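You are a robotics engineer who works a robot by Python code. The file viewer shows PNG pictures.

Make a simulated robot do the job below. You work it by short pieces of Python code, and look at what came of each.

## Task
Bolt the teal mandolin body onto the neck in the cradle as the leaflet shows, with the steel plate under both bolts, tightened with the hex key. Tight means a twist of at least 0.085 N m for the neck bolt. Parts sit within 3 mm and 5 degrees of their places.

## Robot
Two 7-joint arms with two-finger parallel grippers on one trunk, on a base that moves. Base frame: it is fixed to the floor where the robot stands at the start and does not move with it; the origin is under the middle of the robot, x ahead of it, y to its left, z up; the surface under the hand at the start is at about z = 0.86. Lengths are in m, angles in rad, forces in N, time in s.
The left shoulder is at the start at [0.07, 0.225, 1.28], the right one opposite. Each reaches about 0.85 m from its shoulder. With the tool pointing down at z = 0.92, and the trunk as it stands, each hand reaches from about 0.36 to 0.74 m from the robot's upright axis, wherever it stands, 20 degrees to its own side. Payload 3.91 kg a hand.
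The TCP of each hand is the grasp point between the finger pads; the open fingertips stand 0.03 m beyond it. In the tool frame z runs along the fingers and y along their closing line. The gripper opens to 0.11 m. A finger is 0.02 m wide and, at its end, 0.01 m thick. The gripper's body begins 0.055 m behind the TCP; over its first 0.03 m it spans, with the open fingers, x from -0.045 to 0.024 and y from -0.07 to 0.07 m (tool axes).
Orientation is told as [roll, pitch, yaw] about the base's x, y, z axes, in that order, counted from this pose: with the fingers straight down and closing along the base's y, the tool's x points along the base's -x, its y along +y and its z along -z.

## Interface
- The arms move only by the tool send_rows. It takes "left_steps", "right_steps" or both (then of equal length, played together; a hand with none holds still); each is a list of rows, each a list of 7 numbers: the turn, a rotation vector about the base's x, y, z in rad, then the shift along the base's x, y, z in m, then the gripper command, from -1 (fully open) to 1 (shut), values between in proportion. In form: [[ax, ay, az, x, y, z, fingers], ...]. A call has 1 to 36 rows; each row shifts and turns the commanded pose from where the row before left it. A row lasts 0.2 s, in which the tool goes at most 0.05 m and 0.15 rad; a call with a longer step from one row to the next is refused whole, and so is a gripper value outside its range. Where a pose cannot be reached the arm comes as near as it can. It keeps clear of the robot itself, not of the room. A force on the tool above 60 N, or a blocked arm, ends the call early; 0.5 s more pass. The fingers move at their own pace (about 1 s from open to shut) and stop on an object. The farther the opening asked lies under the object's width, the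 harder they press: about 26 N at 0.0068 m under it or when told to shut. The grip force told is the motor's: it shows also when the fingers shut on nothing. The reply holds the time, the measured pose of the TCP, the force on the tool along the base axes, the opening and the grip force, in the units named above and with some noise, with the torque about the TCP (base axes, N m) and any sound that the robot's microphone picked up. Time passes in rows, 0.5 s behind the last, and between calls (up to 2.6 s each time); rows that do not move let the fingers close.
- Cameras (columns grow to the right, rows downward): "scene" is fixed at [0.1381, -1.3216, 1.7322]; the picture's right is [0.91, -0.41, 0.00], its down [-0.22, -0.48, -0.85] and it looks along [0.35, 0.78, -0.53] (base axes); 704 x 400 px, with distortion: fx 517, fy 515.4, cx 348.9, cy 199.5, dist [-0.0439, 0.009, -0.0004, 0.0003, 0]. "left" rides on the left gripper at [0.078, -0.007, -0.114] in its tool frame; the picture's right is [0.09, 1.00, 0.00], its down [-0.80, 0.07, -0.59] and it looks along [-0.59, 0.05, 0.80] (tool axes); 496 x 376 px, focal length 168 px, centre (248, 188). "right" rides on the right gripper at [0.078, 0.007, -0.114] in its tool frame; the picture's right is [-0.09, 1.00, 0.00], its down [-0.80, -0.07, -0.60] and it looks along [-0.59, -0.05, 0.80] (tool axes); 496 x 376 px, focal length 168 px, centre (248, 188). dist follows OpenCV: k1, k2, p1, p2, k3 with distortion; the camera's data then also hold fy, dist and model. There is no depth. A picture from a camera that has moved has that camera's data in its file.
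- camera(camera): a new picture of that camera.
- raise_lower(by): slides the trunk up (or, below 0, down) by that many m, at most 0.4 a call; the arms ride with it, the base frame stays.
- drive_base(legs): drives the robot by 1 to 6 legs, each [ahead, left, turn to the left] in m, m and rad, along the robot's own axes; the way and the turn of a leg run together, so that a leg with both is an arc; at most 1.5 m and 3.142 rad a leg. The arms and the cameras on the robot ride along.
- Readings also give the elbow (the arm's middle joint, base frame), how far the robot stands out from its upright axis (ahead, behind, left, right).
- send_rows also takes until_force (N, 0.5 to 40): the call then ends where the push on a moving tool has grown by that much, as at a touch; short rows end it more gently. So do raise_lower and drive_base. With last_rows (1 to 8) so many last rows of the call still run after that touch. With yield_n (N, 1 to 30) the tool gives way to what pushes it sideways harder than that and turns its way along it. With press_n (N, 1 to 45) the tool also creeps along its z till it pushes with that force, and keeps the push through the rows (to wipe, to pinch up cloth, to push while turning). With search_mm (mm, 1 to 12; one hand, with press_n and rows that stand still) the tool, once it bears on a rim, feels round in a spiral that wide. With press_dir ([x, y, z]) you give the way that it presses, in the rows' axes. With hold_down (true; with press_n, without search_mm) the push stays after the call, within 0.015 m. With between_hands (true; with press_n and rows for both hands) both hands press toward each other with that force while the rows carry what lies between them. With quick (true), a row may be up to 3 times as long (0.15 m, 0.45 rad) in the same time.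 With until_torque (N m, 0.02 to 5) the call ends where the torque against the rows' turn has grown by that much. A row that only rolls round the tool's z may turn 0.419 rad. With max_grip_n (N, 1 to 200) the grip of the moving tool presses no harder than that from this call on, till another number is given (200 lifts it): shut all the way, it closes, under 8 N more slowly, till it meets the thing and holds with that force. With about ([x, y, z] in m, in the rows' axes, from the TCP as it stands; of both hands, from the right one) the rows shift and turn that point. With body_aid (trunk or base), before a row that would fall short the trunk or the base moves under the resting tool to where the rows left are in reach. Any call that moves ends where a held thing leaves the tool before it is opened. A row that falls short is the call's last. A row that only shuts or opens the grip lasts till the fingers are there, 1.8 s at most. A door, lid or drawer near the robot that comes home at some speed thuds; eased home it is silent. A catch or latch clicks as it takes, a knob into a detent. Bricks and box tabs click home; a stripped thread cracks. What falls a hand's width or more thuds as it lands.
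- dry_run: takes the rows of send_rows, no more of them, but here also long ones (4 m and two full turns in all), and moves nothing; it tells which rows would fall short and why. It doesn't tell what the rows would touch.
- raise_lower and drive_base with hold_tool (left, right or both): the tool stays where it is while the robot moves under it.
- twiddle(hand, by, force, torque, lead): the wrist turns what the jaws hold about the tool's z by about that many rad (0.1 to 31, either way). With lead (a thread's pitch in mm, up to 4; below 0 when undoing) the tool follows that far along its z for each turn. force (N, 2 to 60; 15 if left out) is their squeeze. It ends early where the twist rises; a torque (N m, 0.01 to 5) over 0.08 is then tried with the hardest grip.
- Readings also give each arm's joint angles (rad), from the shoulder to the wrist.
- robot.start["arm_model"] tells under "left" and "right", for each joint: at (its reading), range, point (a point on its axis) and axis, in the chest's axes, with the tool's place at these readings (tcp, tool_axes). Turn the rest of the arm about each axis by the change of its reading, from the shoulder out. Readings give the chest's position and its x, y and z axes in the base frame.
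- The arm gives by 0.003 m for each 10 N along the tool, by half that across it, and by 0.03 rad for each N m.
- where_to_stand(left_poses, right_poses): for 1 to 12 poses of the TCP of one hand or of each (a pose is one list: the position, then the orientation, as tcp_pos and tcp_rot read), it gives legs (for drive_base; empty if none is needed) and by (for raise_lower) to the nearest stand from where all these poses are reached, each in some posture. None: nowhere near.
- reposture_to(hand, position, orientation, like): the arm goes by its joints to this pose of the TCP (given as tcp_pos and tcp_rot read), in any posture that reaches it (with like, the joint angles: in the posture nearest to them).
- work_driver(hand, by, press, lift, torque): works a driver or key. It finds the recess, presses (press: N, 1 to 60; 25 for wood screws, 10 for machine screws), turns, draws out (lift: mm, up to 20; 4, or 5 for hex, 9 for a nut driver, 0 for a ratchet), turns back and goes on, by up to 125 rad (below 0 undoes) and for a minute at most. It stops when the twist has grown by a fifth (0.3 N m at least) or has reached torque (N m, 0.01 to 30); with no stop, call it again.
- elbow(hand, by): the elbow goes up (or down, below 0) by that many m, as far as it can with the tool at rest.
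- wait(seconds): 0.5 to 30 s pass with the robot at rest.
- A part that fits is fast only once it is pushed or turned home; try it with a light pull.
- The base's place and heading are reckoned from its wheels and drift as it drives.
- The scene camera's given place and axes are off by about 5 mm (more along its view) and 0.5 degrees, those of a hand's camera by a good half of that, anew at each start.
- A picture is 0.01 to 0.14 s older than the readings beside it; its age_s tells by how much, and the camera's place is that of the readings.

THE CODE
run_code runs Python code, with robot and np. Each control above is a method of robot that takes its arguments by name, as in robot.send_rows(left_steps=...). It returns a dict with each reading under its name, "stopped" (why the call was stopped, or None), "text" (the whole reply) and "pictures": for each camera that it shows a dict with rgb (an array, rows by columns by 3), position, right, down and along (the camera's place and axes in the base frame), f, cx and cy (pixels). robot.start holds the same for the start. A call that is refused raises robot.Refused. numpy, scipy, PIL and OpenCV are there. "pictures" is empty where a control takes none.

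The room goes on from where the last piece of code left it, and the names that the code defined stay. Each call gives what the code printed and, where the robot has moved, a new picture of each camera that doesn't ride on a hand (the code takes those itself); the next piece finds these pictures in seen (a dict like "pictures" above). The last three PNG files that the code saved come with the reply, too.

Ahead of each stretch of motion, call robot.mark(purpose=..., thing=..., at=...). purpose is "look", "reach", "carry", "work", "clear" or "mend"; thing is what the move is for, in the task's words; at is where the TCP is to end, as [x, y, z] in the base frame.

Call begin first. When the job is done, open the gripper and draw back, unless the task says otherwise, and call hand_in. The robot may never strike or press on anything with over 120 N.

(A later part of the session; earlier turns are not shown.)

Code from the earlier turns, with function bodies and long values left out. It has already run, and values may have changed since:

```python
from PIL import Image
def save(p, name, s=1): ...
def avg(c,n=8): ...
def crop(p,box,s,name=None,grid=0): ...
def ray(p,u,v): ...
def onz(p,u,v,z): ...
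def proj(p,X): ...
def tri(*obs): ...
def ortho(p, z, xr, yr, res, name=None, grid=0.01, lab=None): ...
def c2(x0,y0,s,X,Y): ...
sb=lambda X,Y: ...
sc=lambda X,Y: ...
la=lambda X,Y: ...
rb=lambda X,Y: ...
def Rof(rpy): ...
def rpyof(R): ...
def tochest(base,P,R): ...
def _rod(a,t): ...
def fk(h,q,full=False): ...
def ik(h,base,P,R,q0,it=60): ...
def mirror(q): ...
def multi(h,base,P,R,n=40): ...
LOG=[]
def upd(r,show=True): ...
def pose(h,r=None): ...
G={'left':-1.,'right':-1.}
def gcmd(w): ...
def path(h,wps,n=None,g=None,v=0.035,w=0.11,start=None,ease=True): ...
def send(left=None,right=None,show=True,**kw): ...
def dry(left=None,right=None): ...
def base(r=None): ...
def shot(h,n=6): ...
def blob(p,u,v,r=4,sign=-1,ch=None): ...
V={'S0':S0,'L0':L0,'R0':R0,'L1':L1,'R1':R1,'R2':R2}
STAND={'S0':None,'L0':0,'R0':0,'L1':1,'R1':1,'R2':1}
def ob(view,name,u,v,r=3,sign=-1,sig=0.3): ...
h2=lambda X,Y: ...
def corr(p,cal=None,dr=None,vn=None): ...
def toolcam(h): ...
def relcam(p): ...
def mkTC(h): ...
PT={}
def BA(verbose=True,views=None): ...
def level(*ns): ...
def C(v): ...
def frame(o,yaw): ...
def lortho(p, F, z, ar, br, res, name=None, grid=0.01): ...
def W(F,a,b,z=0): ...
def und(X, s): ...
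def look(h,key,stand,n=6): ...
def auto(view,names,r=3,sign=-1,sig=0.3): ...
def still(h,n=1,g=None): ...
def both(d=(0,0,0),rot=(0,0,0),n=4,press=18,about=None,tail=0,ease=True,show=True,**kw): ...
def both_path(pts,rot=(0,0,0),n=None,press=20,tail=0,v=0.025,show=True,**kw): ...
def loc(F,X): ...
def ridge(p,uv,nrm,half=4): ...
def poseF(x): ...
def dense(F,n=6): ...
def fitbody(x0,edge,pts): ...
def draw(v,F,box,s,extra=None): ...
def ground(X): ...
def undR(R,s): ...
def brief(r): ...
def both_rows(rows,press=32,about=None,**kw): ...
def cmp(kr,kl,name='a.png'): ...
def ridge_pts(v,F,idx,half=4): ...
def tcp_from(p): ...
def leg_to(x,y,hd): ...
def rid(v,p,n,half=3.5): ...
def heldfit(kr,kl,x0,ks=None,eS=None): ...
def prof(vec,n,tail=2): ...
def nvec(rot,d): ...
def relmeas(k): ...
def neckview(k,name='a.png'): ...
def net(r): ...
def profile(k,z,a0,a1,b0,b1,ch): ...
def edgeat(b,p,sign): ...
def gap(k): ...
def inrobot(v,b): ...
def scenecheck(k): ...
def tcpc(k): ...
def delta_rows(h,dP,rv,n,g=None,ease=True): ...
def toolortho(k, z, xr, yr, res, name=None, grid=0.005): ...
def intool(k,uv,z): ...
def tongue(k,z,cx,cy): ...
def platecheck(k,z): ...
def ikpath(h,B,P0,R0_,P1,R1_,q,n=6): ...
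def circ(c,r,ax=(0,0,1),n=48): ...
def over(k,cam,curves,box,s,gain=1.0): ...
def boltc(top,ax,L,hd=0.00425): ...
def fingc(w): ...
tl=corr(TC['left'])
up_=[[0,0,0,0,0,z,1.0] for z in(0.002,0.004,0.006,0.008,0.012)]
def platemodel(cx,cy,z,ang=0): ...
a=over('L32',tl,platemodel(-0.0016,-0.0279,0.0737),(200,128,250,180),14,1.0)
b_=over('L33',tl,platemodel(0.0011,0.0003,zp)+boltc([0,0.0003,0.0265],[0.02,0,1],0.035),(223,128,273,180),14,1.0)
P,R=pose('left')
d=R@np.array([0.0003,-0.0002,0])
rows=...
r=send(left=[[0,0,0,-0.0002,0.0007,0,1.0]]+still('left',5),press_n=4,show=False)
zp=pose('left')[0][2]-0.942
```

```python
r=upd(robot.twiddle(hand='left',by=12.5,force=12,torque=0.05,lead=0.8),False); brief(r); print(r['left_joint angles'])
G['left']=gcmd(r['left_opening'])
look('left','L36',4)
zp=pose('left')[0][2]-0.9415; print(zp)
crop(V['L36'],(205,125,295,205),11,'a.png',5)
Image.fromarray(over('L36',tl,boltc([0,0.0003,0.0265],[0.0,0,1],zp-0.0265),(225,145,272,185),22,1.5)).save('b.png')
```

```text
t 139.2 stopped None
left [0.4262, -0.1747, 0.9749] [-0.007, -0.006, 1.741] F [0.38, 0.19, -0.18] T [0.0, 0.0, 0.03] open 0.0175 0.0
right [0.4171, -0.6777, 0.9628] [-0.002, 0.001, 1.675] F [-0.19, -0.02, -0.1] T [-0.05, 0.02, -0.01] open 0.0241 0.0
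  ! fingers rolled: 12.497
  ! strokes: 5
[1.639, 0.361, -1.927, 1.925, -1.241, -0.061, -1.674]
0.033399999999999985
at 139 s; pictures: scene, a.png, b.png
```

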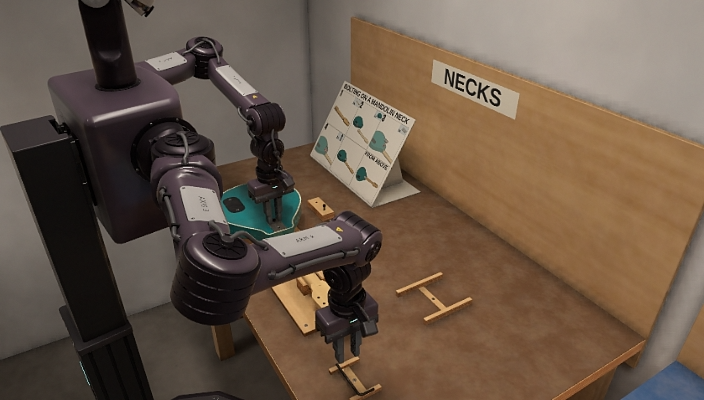

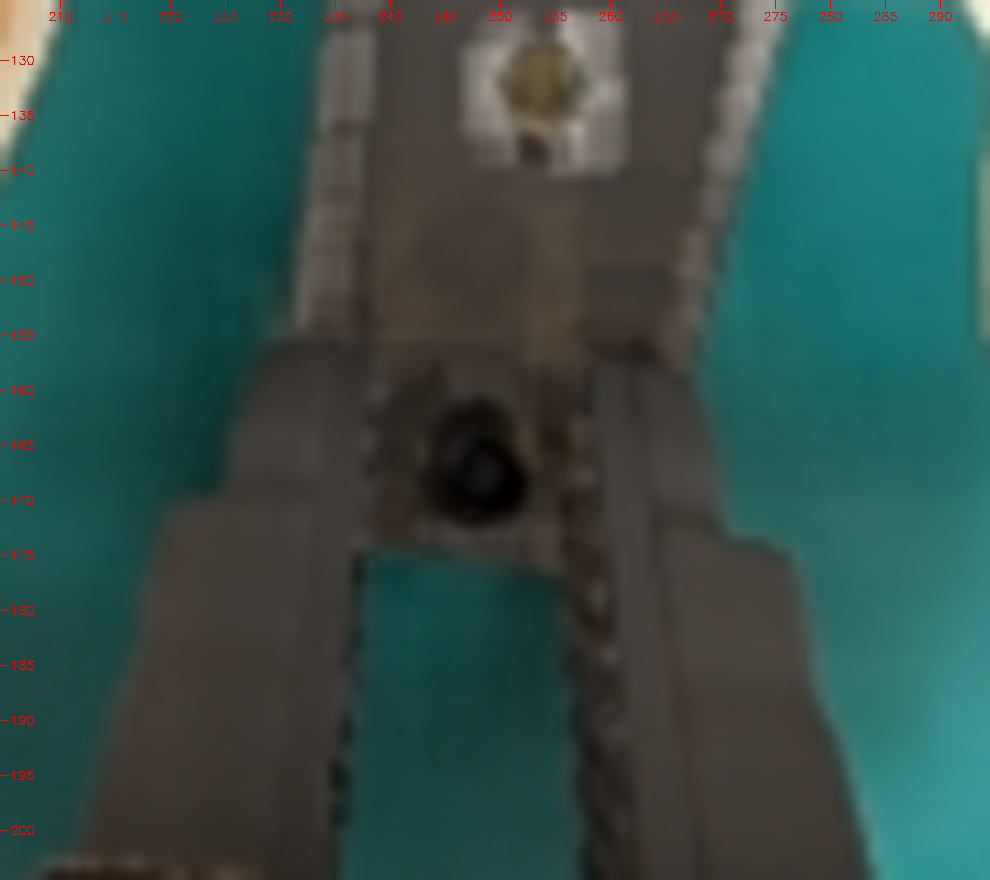

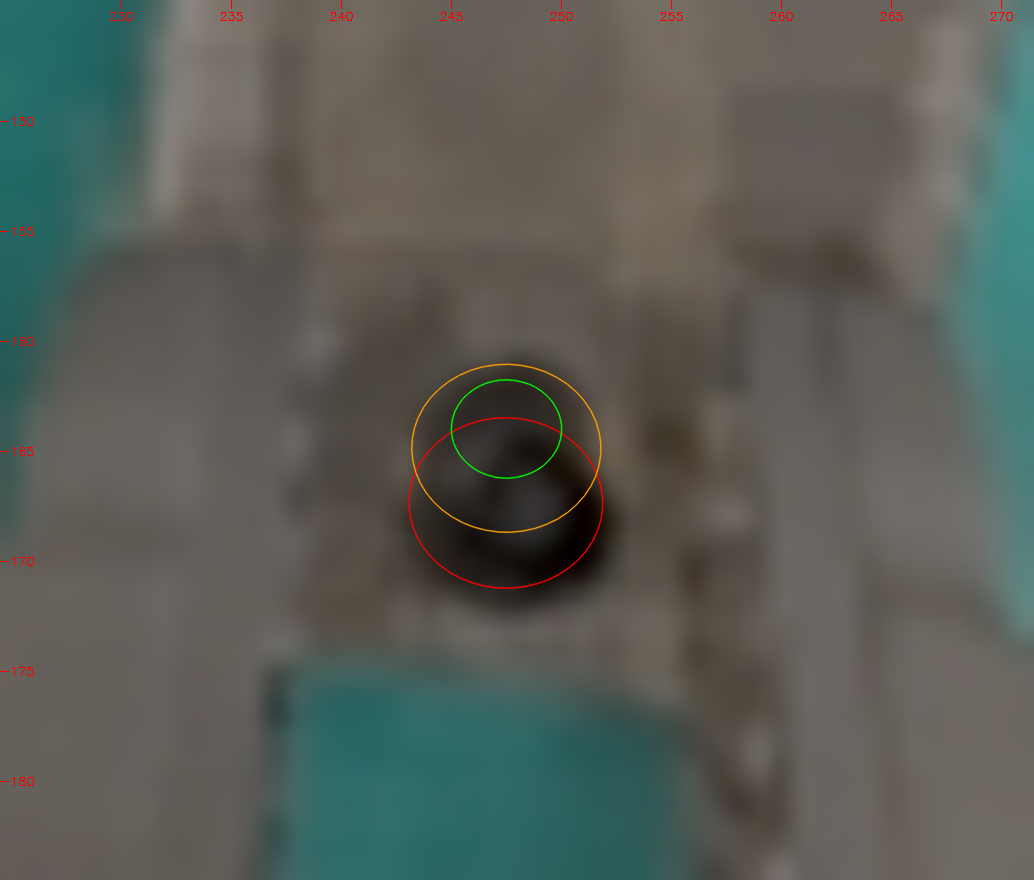

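```python
def gam(im,g=1.6): return np.clip(255*(im/255.)**(1/g),0,255).astype(np.uint8)
Image.fromarray(gam(toolortho('L36',0.0334,(-0.025,0.06),(-0.05,0.05),0.0001,None))).save('a.png')
S36=avg('scene',10); S36['cam']='scene'; V['S36']=S36; STAND['S36']=None; Image.fromarray(gam(crop(S36,(255,195,305,240),20,None,5))).save('b.png')
```

```text
at 139 s; pictures: a.png, b.png
```

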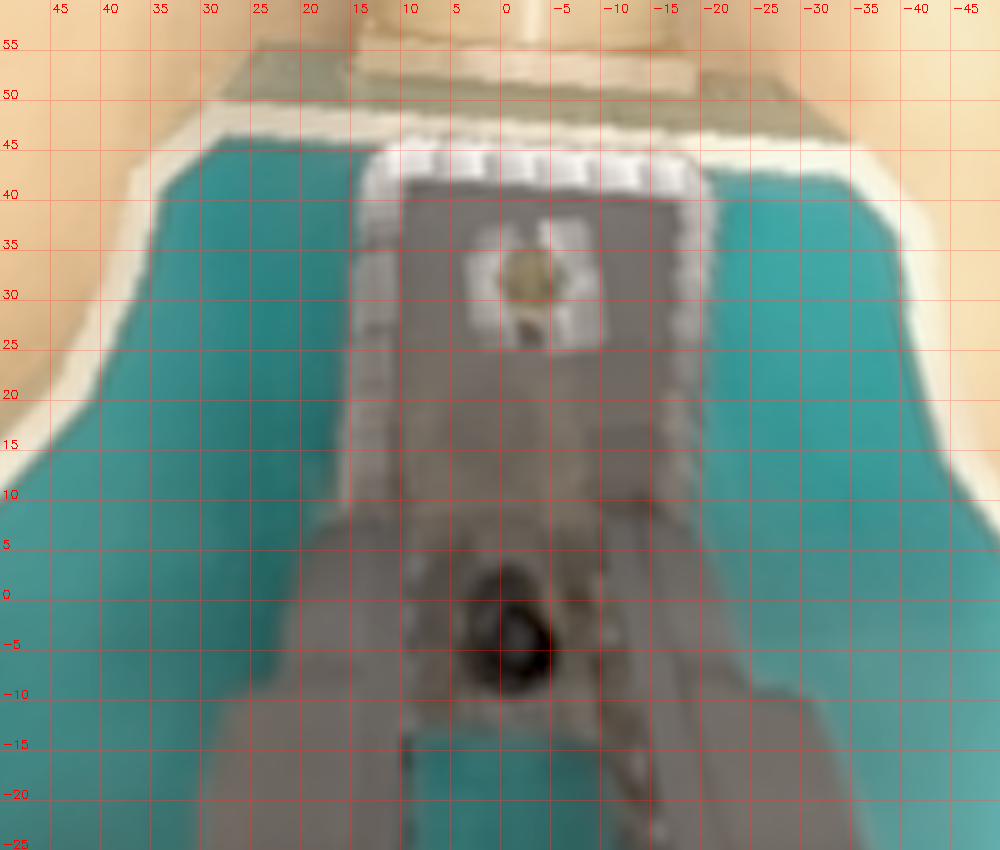

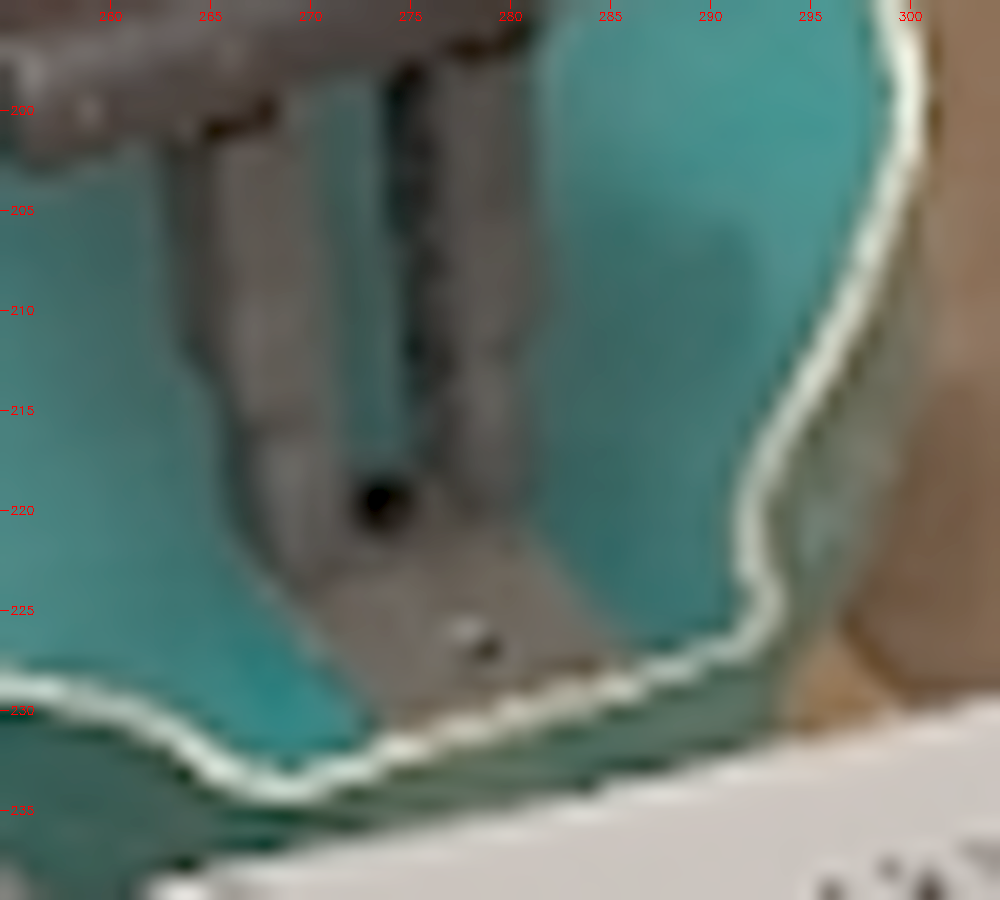

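```python
a=gam(toolortho('L35',0.034,(-0.05,0.02),(-0.022,0.022),0.0001,None),1.3); b_=gam(toolortho('L36',0.0334,(-0.02,0.05),(-0.022,0.022),0.0001,None))
c_=gam(toolortho('L33',0.0665,(-0.05,0.02),(-0.022,0.022),0.0001,None),1.0)
Image.fromarray(np.hstack([a,b_,c_])).save('a.png')
ims=[]
for k in('S30','S32','S36'):
    q=C(k); ax_=np.array([[0,0,z] for z in(0.0025,0.0075)])
    cur=[(circ(PT['sA']+[0,0,0.0025],0.0032),(255,0,255)),(circ(PT['sB']+[0,0,0.0025],0.0032),(255,0,255))]
    if k=='S36': cur+=[(circ(PT['sA']+[0,0,0.0025+h],0.0044),col) for h,col in((0.005,(255,0,0)),(0.010,(255,255,0)))]
    ims.append(over(k,q,cur,(267,212,285,232),26,1.8))
Image.fromarray(np.hstack(ims)).save('b.png')
for l in LOG[-4:]: print(l['time'],l['left_tcp_pos'],l['left_contact_force'],l['chest position'])
print(r['text'])
```

```text
95.7 [0.4286, -0.1767, 1.008] [-0.2, 0.0, -0.5] [0.074, -0.3095, 1.322]
101.0 [0.4282, -0.1763, 0.9755] [-1.0, 1.4, -0.7] [0.0738, -0.3111, 1.3206]
102.4 [0.4282, -0.1762, 0.9755] [-1.5, -1.4, 4.5] [0.0733, -0.3113, 1.3199]
139.2 [0.4262, -0.1747, 0.9749] [0.7, -0.9, -0.3] [0.0742, -0.3108, 1.3225]
time: 139.2
left_tcp_pos: [0.4262, -0.1747, 0.9749]
left_tcp_rot: [-0.007, -0.006, 1.741]
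left_contact_force: [0.7, -0.9, -0.3]
left_mean force: [0.38, 0.19, -0.18]
left_wrist_torque: [0.0, 0.0, 0.03]
left_opening: 0.0175
left_grasp_force: 0.0
left_joint angles: [1.639, 0.361, -1.927, 1.925, -1.241, -0.061, -1.674]
left_elbow: [0.3381, 0.081, 1.3352]
right_tcp_pos: [0.4171, -0.6777, 0.9628]
right_tcp_rot: [-0.002, 0.001, 1.675]
right_contact_force: [-0.4, 0.9, -0.1]
right_mean force: [-0.19, -0.02, -0.1]
right_wrist_torque: [-0.05, 0.02, -0.01]
right_opening: 0.0241
right_grasp_force: 0.0
right_joint angles: [1.515, 1.927, -1.897, 2.189, -1.243, -0.204, 0.368]
right_elbow: [0.1823, -0.8103, 1.3192]
trunk travel left (down, up): [-0.815, 0.125]
robot x, y, heading: [0.0683, -0.3109, 0.243]
stands out: [0.437, 0.265, 0.378, 0.579]
chest position: [0.0742, -0.3108, 1.3225]
chest axes: [[0.9698, 0.2438, -0.0028], [-0.2438, 0.9698, 0.0018], [0.0031, -0.0011, 1.0]]
fingers rolled: 12.497
strokes: 5
at 139 s; pictures: a.png, b.png
```

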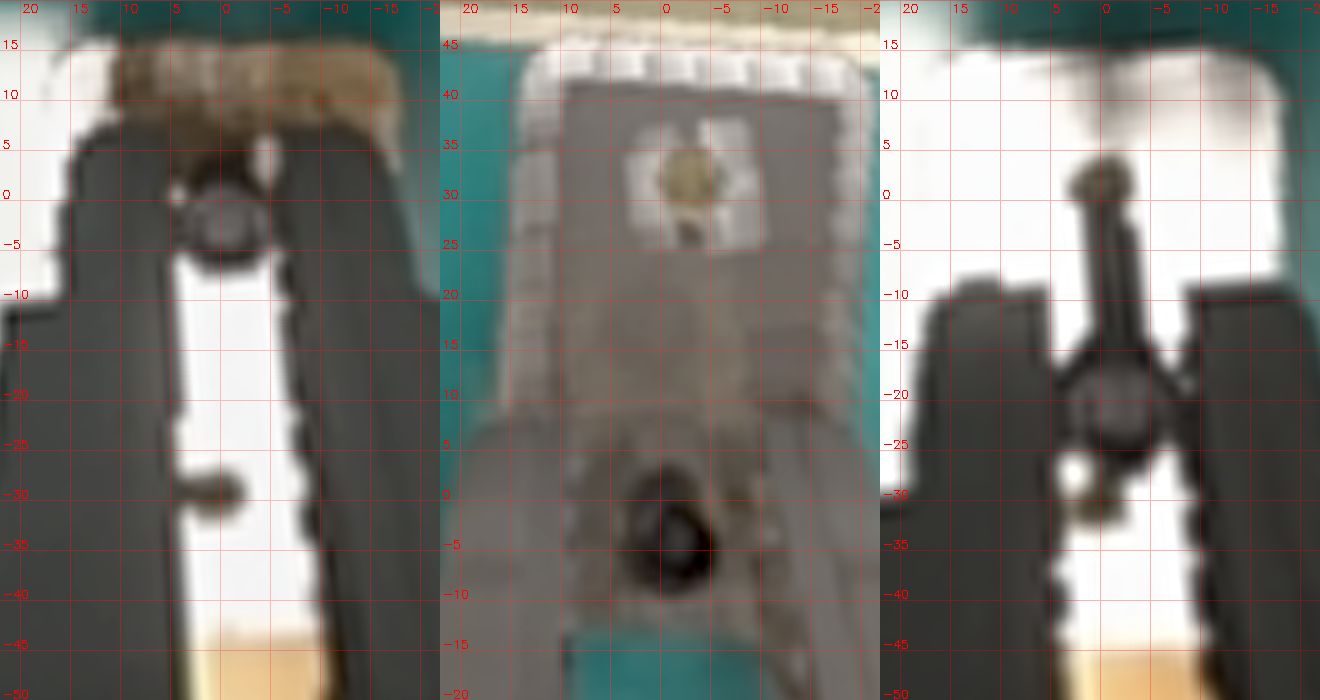

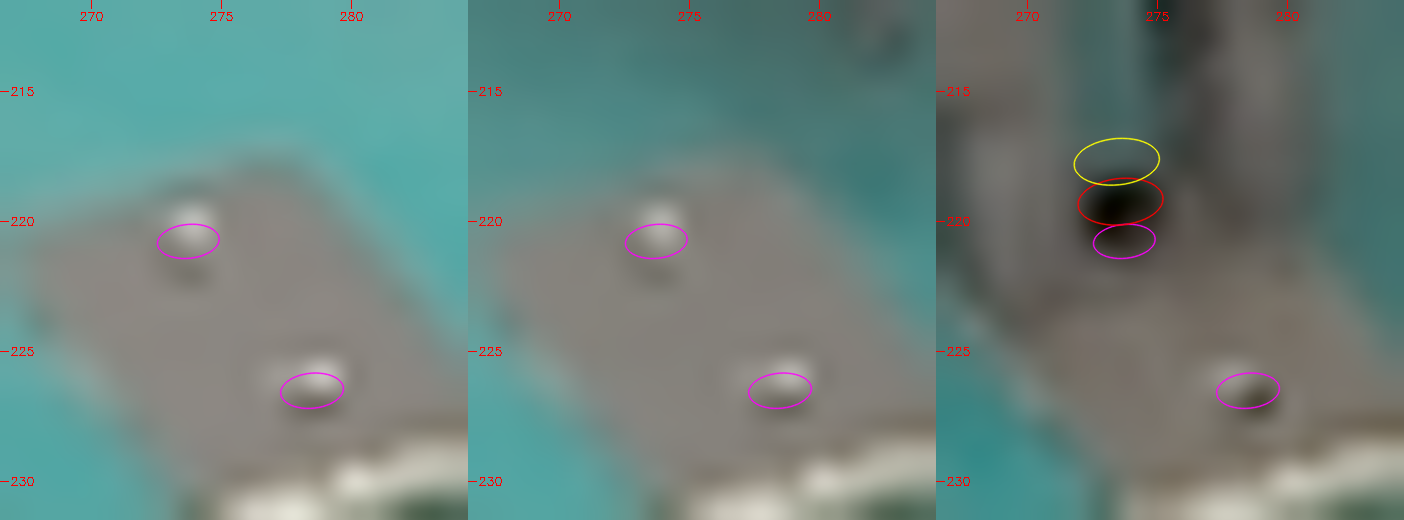

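```python
r=upd(robot.twiddle(hand='left',by=12.5,force=9,torque=0.04,lead=0.8),False); brief(r); print(r['left_joint angles'])
G['left']=gcmd(r['left_opening'])
look('left','L37',4)
zp=pose('left')[0][2]-0.9415; print(zp)
a=gam(toolortho('L36',0.0334,(-0.02,0.05),(-0.025,0.025),0.0001,None)); b_=gam(toolortho('L37',zp,(-0.02,0.05),(-0.025,0.025),0.0001,None))
Image.fromarray(np.hstack([a,b_])).save('a.png')
S37=avg('scene',10); S37['cam']='scene'; V['S37']=S37; STAND['S37']=None
cur=[(circ(PT['sA']+[0,0,0.0025+h],0.0044),col) for h,col in((0.005,(255,0,0)),(0.010,(255,255,0)))]
Image.fromarray(np.hstack([over(k,C(k),cur,(267,212,285,232),26,1.8) for k in('S36','S37')])).save('b.png')
```

```text
t 183.7 stopped None
left [0.4276, -0.1754, 0.9729] [-0.009, 0.005, 1.797] F [0.38, 0.05, -0.04] T [0.02, 0.01, 0.01] open 0.0168 0.0
right [0.4171, -0.6777, 0.9628] [-0.002, 0.001, 1.675] F [-0.34, 0.09, 0.17] T [0.02, -0.02, 0.01] open 0.0241 0.0
  ! fingers rolled: 12.497
  ! strokes: 5
[1.475, 0.407, -1.751, 1.904, -1.386, -0.164, -1.67]
0.031399999999999983
at 184 s; pictures: scene, a.png, b.png
```

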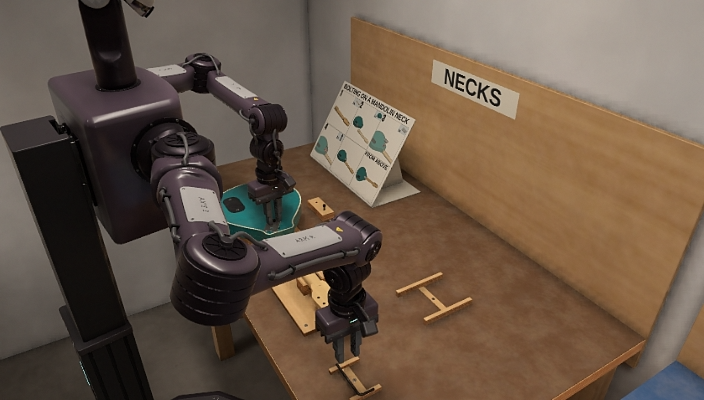

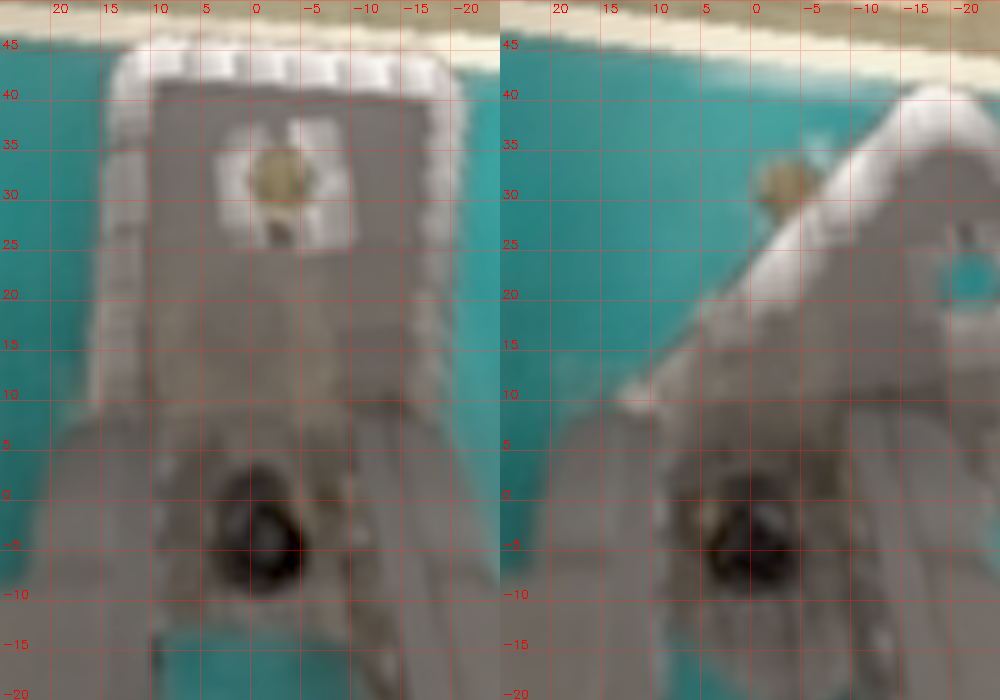

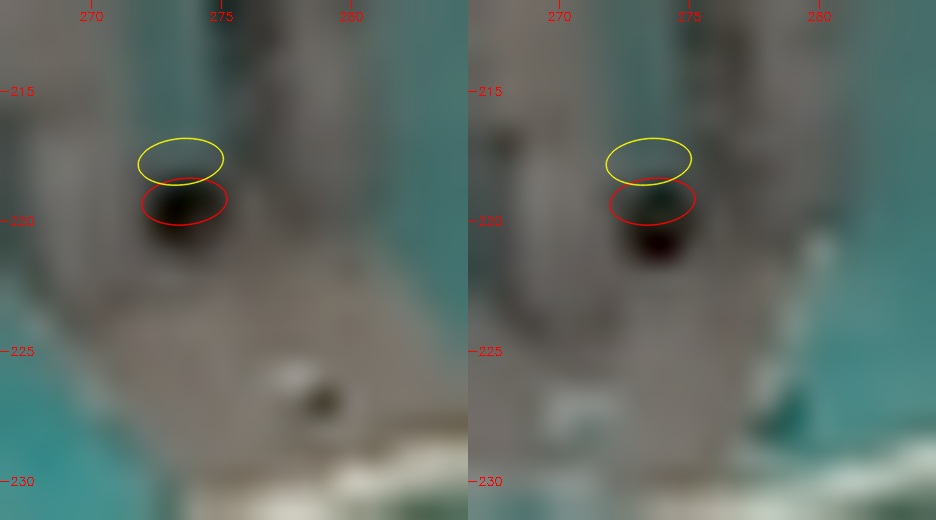

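```python
Image.fromarray(gam(toolortho('L37',zp,(-0.03,0.06),(-0.04,0.05),0.0001,None))).save('a.png')
P,R=pose('left')
robot.mark(purpose='mend',thing='steel plate',at=[0.4276,-0.1745,0.970])
g=gcmd(0.05); d=R@np.array([-0.001,0,0]); d[2]=0
yaw0=rpyof(R)[2]
rows=[[0,0,0,0,0,0.002,g]]+path('left',[(P+d+[0,0,0.002],Rof([0,0,yaw0-0.76]))],n=7,g=g,start=(P+[0,0,0.002],R))
r=send(left=rows+still('left',1,g),show=False); brief(r)
look('left','L38',4); zp=pose('left')[0][2]-0.9415
Image.fromarray(gam(toolortho('L38',zp,(-0.03,0.06),(-0.05,0.04),0.0001,None))).save('b.png')
```

```text
t 185.6 stopped None
left [0.4266, -0.1738, 0.9753] [0.002, -0.003, 1.039] F [0.7, -0.2, 0.4] T [0.0, -0.01, -0.03] open 0.0499 0.1
right [0.4169, -0.6776, 0.9629] [-0.002, 0.001, 1.675] F [0.0, 0.4, -0.6] T [0.02, 0.0, 0.0] open 0.0241 0.0
at 186 s; pictures: scene, a.png, b.png
```

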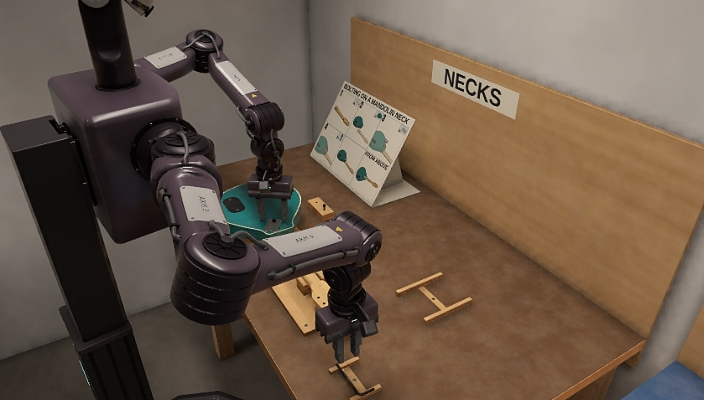

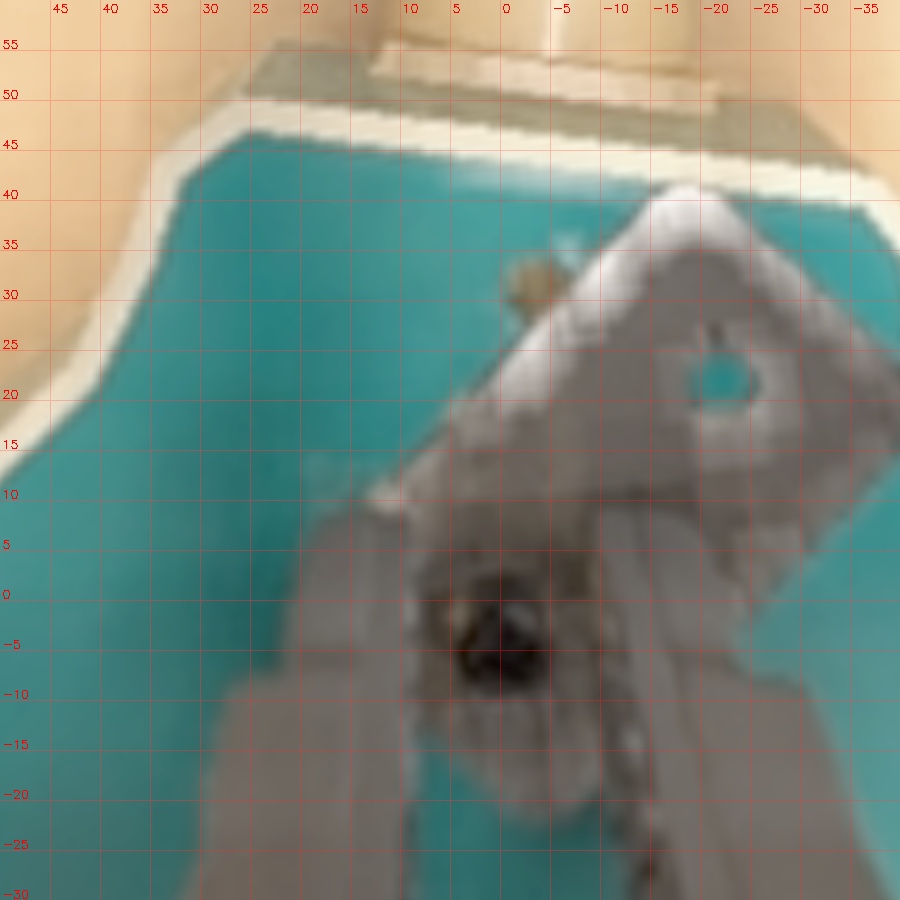

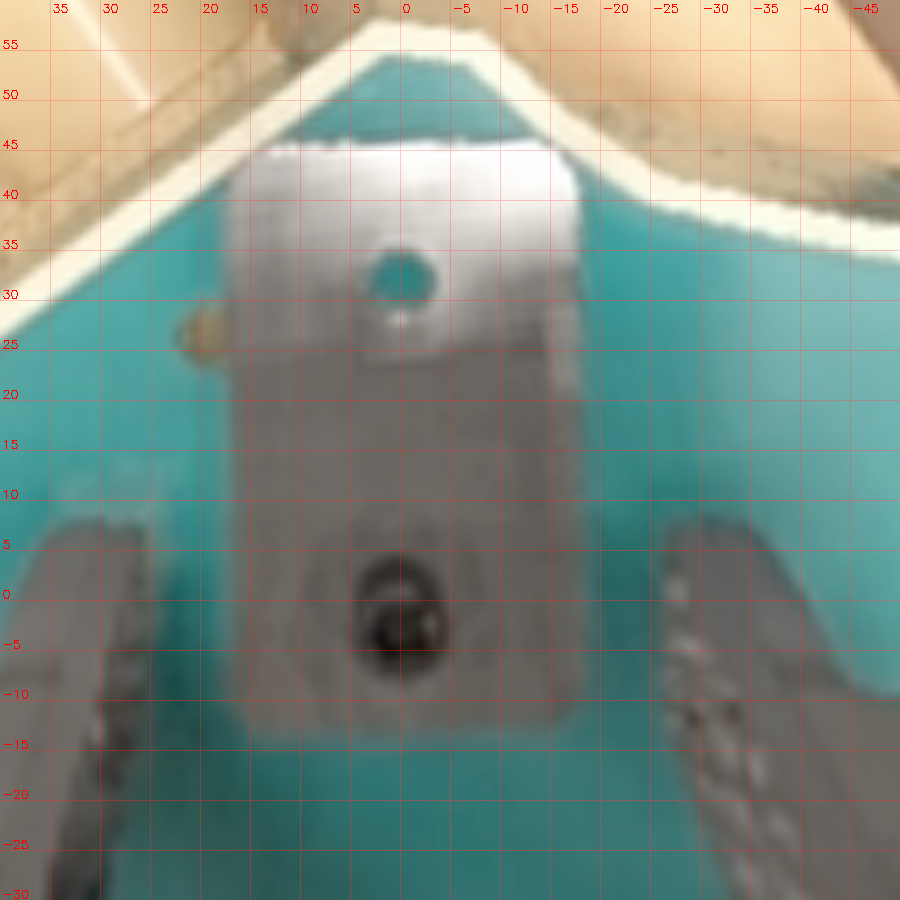

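```python
g=G['left']
r=send(left=[[0,0,0,0,0,-0.001,g]]*2+[[0,0,0,0,0,-0.0007,g]]*10,until_force=2.5,show=False); brief(r)
r=send(left=[[0,0,0,0,0,0.0002,g],[0,0,0,0,0,0,1.0]],max_grip_n=12,show=False); brief(r)
```

```text
t 187.7 stopped stopped in row 8 (left hand): the force on the tool changed by as much as was asked; the commanded pose now lies on the row's line, as far along as the tool got
left [0.427, -0.1741, 0.9714] [0.0, -0.004, 1.042] F [1.1, 0.4, 0.3] T [-0.06, -0.01, -0.01] open 0.0501 0.7
right [0.4172, -0.6778, 0.9627] [-0.002, 0.001, 1.675] F [-0.6, -0.4, 0.2] T [0.02, 0.02, 0.02] open 0.0241 0.0
  ! stopped in row 8 (left hand): the force on the tool changed by as much as was asked; the commanded pose now lies on the row's line, as far along as the tool got
t 189.6 stopped None
left [0.4267, -0.1737, 0.9714] [-0.004, -0.006, 1.042] F [0.0, 0.1, 1.4] T [0.03, -0.02, 0.01] open 0.0353 9.6
right [0.4169, -0.6777, 0.9629] [-0.002, 0.001, 1.675] F [-0.8, 0.9, 0.0] T [-0.02, 0.02, 0.0] open 0.0241 0.1
at 190 s; pictures: scene
```

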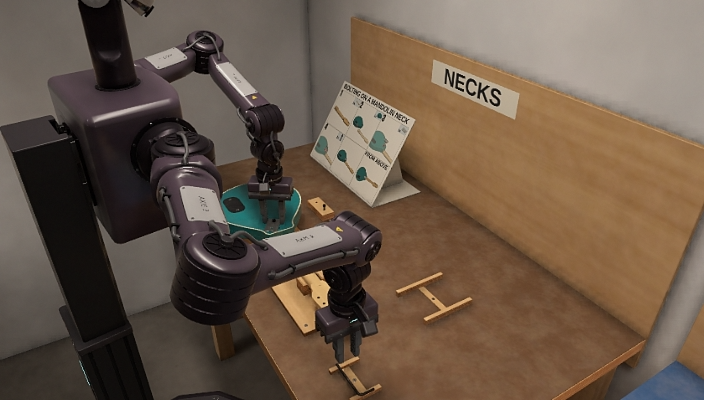

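```python
rows=[[0,0,0.665*w,0,0,z,1.0] for w,z in zip(np.array([.5,1,1,1,1,1,1,1,.8,.4])/8.7,[0.0002]+[0]*9)]
r=send(left=[[float(x) for x in row] for row in rows]+still('left',2),show=False); brief(r)
look('left','L39',4)
Image.fromarray(gam(toolortho('L39',0.030,(-0.03,0.06),(-0.055,0.055),0.0001,None))).save('b.png')
def platecheckL(k,z):
    e,rg=tongue(k,z,0.016,0); print('end',np.polyfit(e[:,1],e[:,0],1))
    print('sides',[round(float(rg(np.array([x,hw]),(0,1))[1]+rg(np.array([x,-hw]),(0,1))[1])/2*1000,2) for x,hw in((0.035,0.039),(0.03,0.040),(0.025,0.041),(0.02,0.043))])
platecheckL('L39',0.032)
```

```text
t 192.3 stopped None
left [0.4265, -0.174, 0.9714] [0.0, -0.003, 1.705] F [0.0, -0.14, -0.23] T [0.01, 0.02, 0.01] open 0.0353 10.2
right [0.4171, -0.6777, 0.9628] [-0.002, 0.001, 1.675] F [-0.07, 0.0, 0.06] T [0.01, 0.02, 0.02] open 0.0241 0.1
end [-0.031   0.0457]
sides [0.85, 0.54, 0.13, -0.08]
at 192 s; pictures: scene, b.png
```

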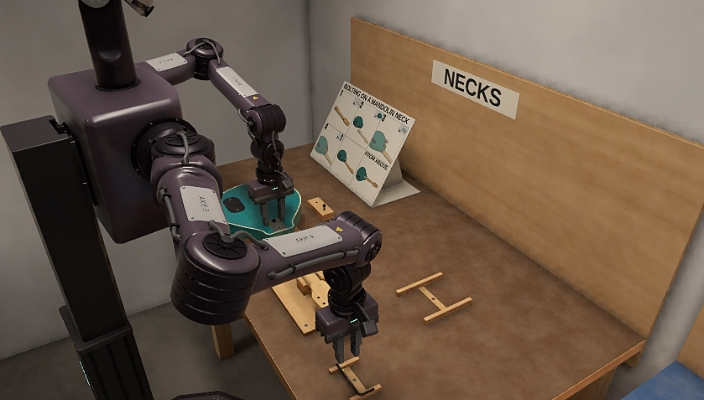

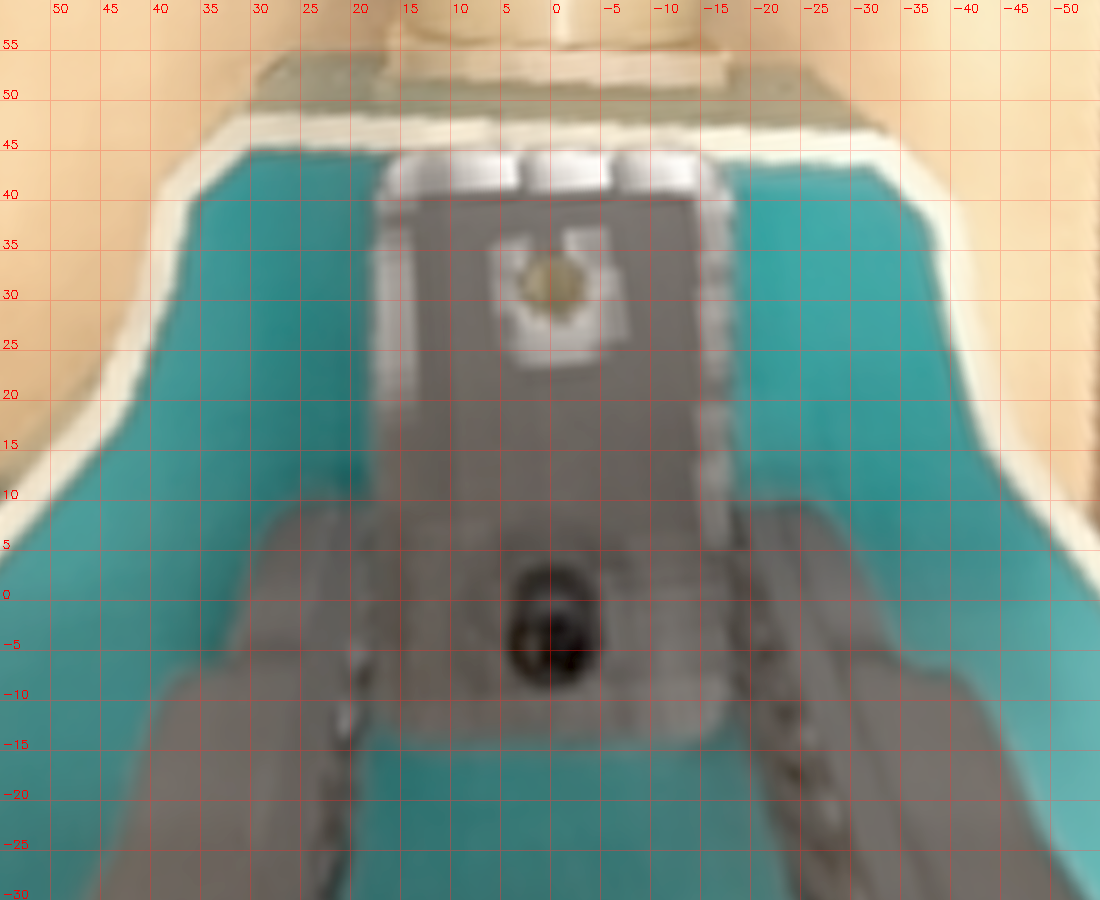

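```python
g=gcmd(0.048)
PL,RLc=pose('left')
t2=und(PT['t2'],4); pre=t2+[0,0,0.03+0.0075]; print(pre)
Ry=Rof([0,0,1.68])
l1=[[0,0,-0.012,0,0,0,1.0],[0,0,0,0,0,0,1.0]]+still('left',3,g)
st=(PL,Rof([0,0,rpyof(RLc)[2]-0.012]))
l2=path('left',[(PL+[0,0,0.03],Ry),(PL+[0.04,0.02,0.04],None),(pre+[-0.02,-0.01,0.065],None),(pre+[0,0,0.035],None),(pre,None)],start=st,g=g,v=0.028)
for row in l2[4:]: row[6]=gcmd(0.024)
dry(left=l1+l2)
robot.mark(purpose='reach',thing='neck bolt',at=[float(x) for x in pre-[0,0,0.009]])
r=send(left=l1+l2+still('left',2,gcmd(0.024)),max_grip_n=200,show=False); brief(r)
look('left','L40',4)
zt=pose('left')[0][2]-0.8994; print(zt)
Image.fromarray(over('L40',tl,boltc([0,0,zt],[0,0,1],0.0168,0.0045)+fingc(0.0243),(225,145,272,180),24,1.5)).save('a.png')
```

```text
[ 0.6092 -0.0865  0.9343]
every row is in reach
t 196.8 stopped None
left [0.609, -0.0874, 0.9327] [0.001, -0.003, 1.681] F [0.11, 0.14, -0.46] T [0.0, -0.01, 0.0] open 0.0242 0.0
right [0.417, -0.6777, 0.9628] [-0.002, 0.001, 1.675] F [0.36, 0.36, 0.15] T [0.0, 0.02, 0.02] open 0.0241 0.1
0.033299999999999996
at 197 s; pictures: scene, a.png
```

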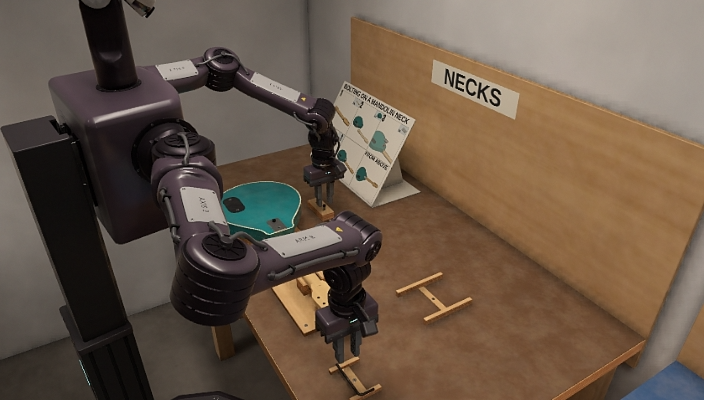

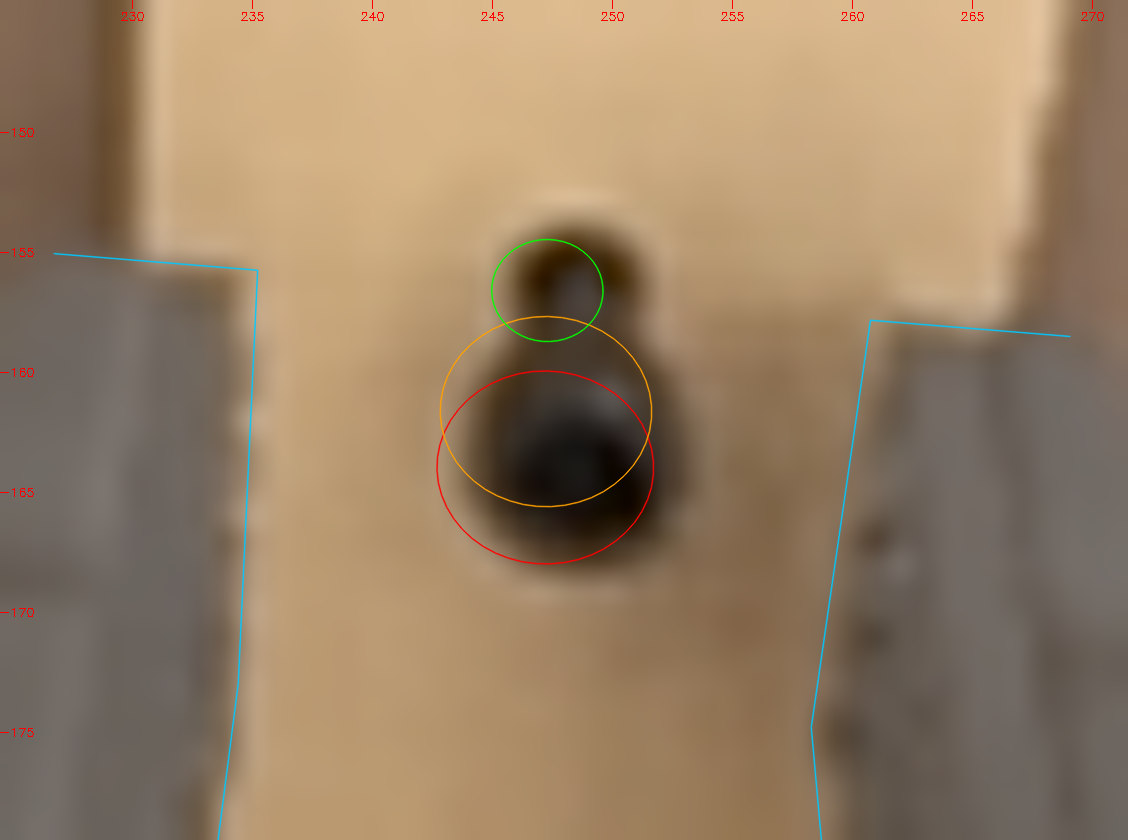

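```python
g=G['left']; P,R=pose('left'); d=R@np.array([-0.0004,0.0008,0])
r=send(left=[[0,0,0,float(d[0]),float(d[1]),-0.003,g],[0,0,0,0,0,-0.003,g],[0,0,0,0,0,-0.0012,g],[0,0,0,0,0,0,g],[0,0,0,0,0,0,1.0]],show=False); brief(r)
look('left','L41',4); zt=pose('left')[0][2]-0.8994; print(zt)
Image.fromarray(np.hstack([over('L31',tl,boltc([0.0017,0.0003,0.0237],[0,0,1],0.0168,0.0045),(235,148,262,178),22,1.5),over('L41',tl,boltc([0,0.0003,zt],[0,0,1],0.0168,0.0045),(235,148,262,178),22,1.5)])).save('a.png')
```

```text
t 198.3 stopped None
left [0.6085, -0.0875, 0.9264] [0.001, -0.003, 1.681] F [-0.14, 0.05, 0.0] T [-0.02, 0.02, 0.03] open 0.0087 25.8
right [0.4171, -0.6777, 0.9628] [-0.002, 0.001, 1.675] F [-0.13, -0.1, -0.09] T [0.04, -0.03, -0.01] open 0.0241 0.1
0.027000000000000024
at 198 s; pictures: scene, a.png
```

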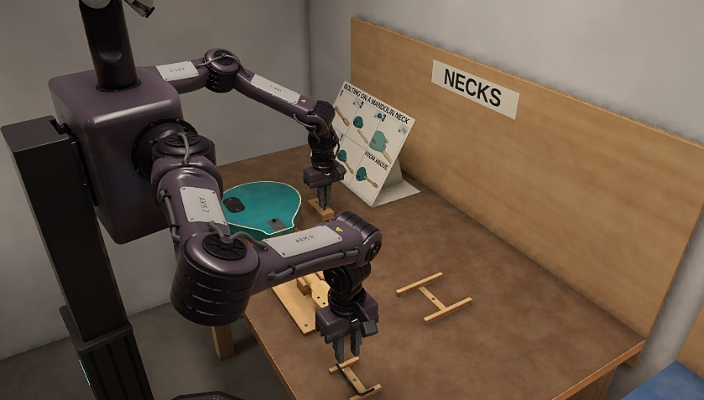

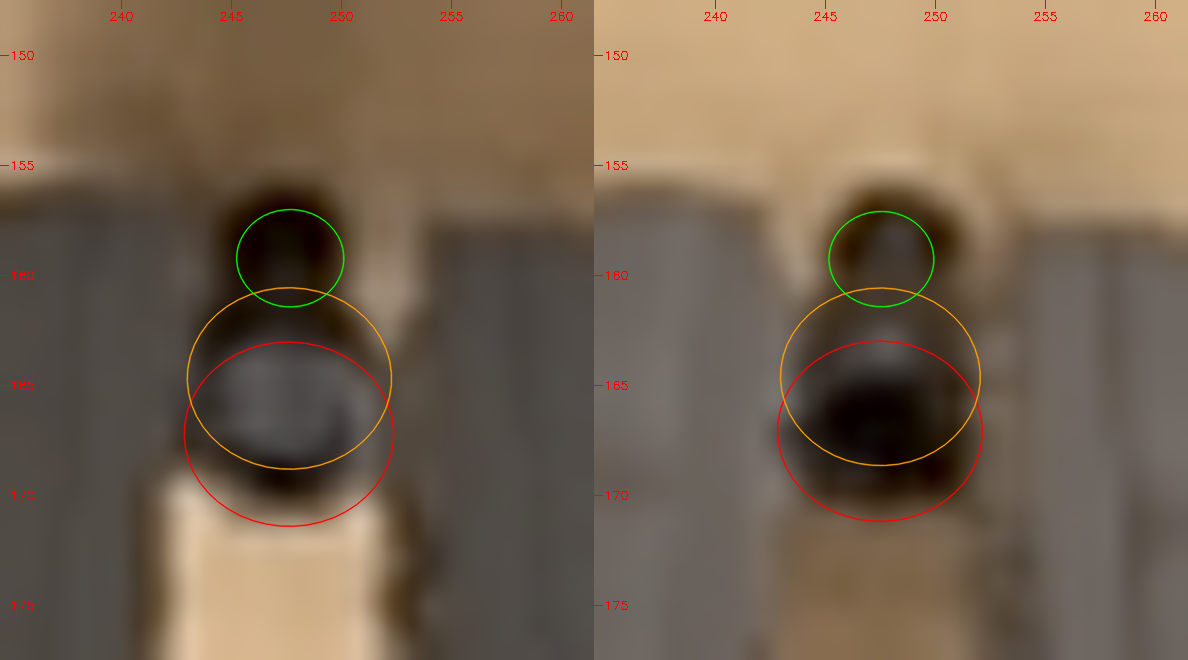

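```python
PL,RLc=pose('left')
hB_=np.array([0.4265,-0.174,0])+Rof([0,0,1.705])@np.array([0.0315,0.0005,0]); print(hB_)
tgt=hB_+_rod([0,0,1],0.109)@[0.027,0,0]; tgt[2]=1.0165
robot.mark(purpose='carry',thing='neck bolt',at=[float(hB_[0]),float(hB_[1]),0.979])
ll=up_+path('left',[(PL+[0,0,0.07],None),(PL+[-0.03,-0.025,0.095],None),(tgt+[0.02,0.015,0.006],Ry),(tgt,None)],start=(PL+[0,0,0.032],RLc),v=0.028)
r=send(left=ll+still('left',2),show=False); brief(r)
look('left','L42',4); zp=pose('left')[0][2]-0.9435; print(zp)
Image.fromarray(over('L42',tl,boltc([0.0002,0.0003,0.027],[0,0,1],0.035,0.0045)+platemodel(0,0.027,zp),(235,125,300,185),15,1.4)).save('a.png')
```

```text
[ 0.4302 -0.2053  0.    ]
t 202.0 stopped None
left [0.4571, -0.2022, 1.0167] [0.004, 0.001, 1.681] F [-0.12, 0.28, -0.33] T [-0.01, -0.02, 0.0] open 0.0087 25.8
right [0.4172, -0.6777, 0.9628] [-0.002, 0.001, 1.675] F [0.09, 0.03, -0.21] T [-0.01, 0.02, -0.01] open 0.0241 0.2
0.07319999999999993
at 202 s; pictures: scene, a.png
```

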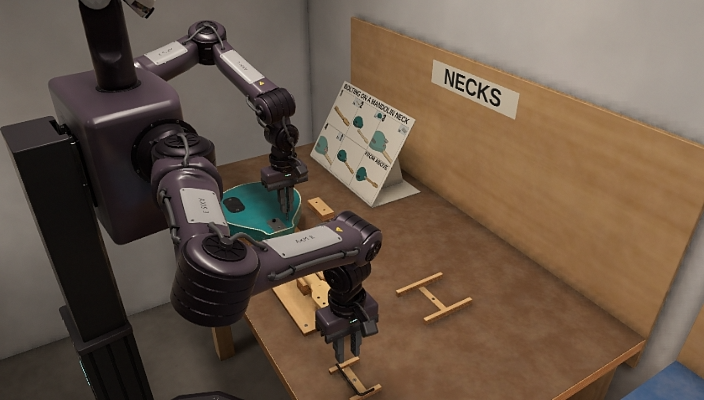

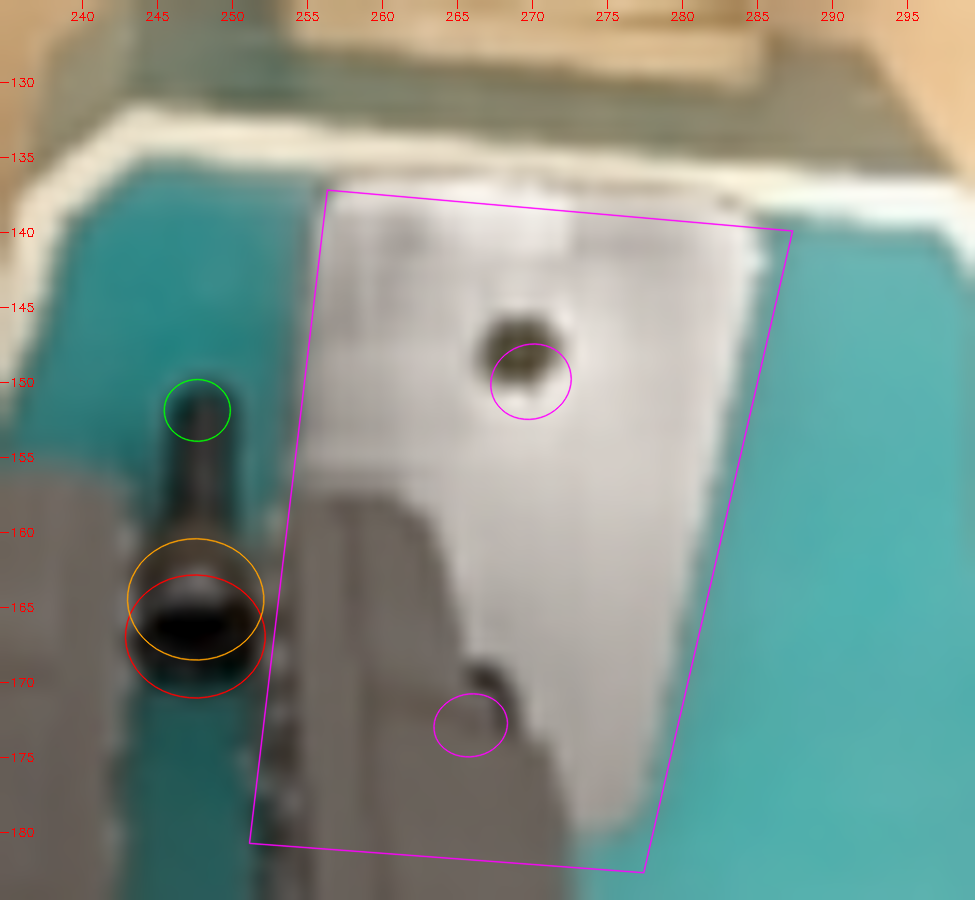

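```python
zp=pose('left')[0][2]-0.9415; uh=blob(V['L42'],269.2,148,4); hole=intool('L42',uh,zp); tip=intool('L42',(248.1,152.2),0.0646); print(uh,hole,tip)
P,R=pose('left'); d=R@((hole-tip)*[1,1,0]); d[2]=-0.006
r=send(left=path('left',[(P+d,None)],n=5)+still('left',3),show=False); brief(r)
look('left','L43',4); zp=pose('left')[0][2]-0.9415
Image.fromarray(over('L43',tl,boltc([-0.0012,0.0003,0.0296],tip-[-0.0012,0.0003,0.0296],0.035,0.0045)+platemodel(tip[0],tip[1],zp),(223,128,273,185),16,1.4)).save('a.png')
```

```text
(269.00867213726224, 147.9577582991421) [0.0016 0.0259 0.0752] [-0.0013  0.001   0.0646]
t 203.7 stopped None
left [0.4349, -0.2079, 1.0112] [0.004, 0.001, 1.681] F [-0.27, 0.07, 0.12] T [-0.01, -0.01, 0.02] open 0.0087 25.8
right [0.4171, -0.6777, 0.9628] [-0.002, 0.001, 1.675] F [0.31, -0.13, -0.11] T [0.01, -0.01, -0.01] open 0.0241 0.0
at 204 s; pictures: scene, a.png
```

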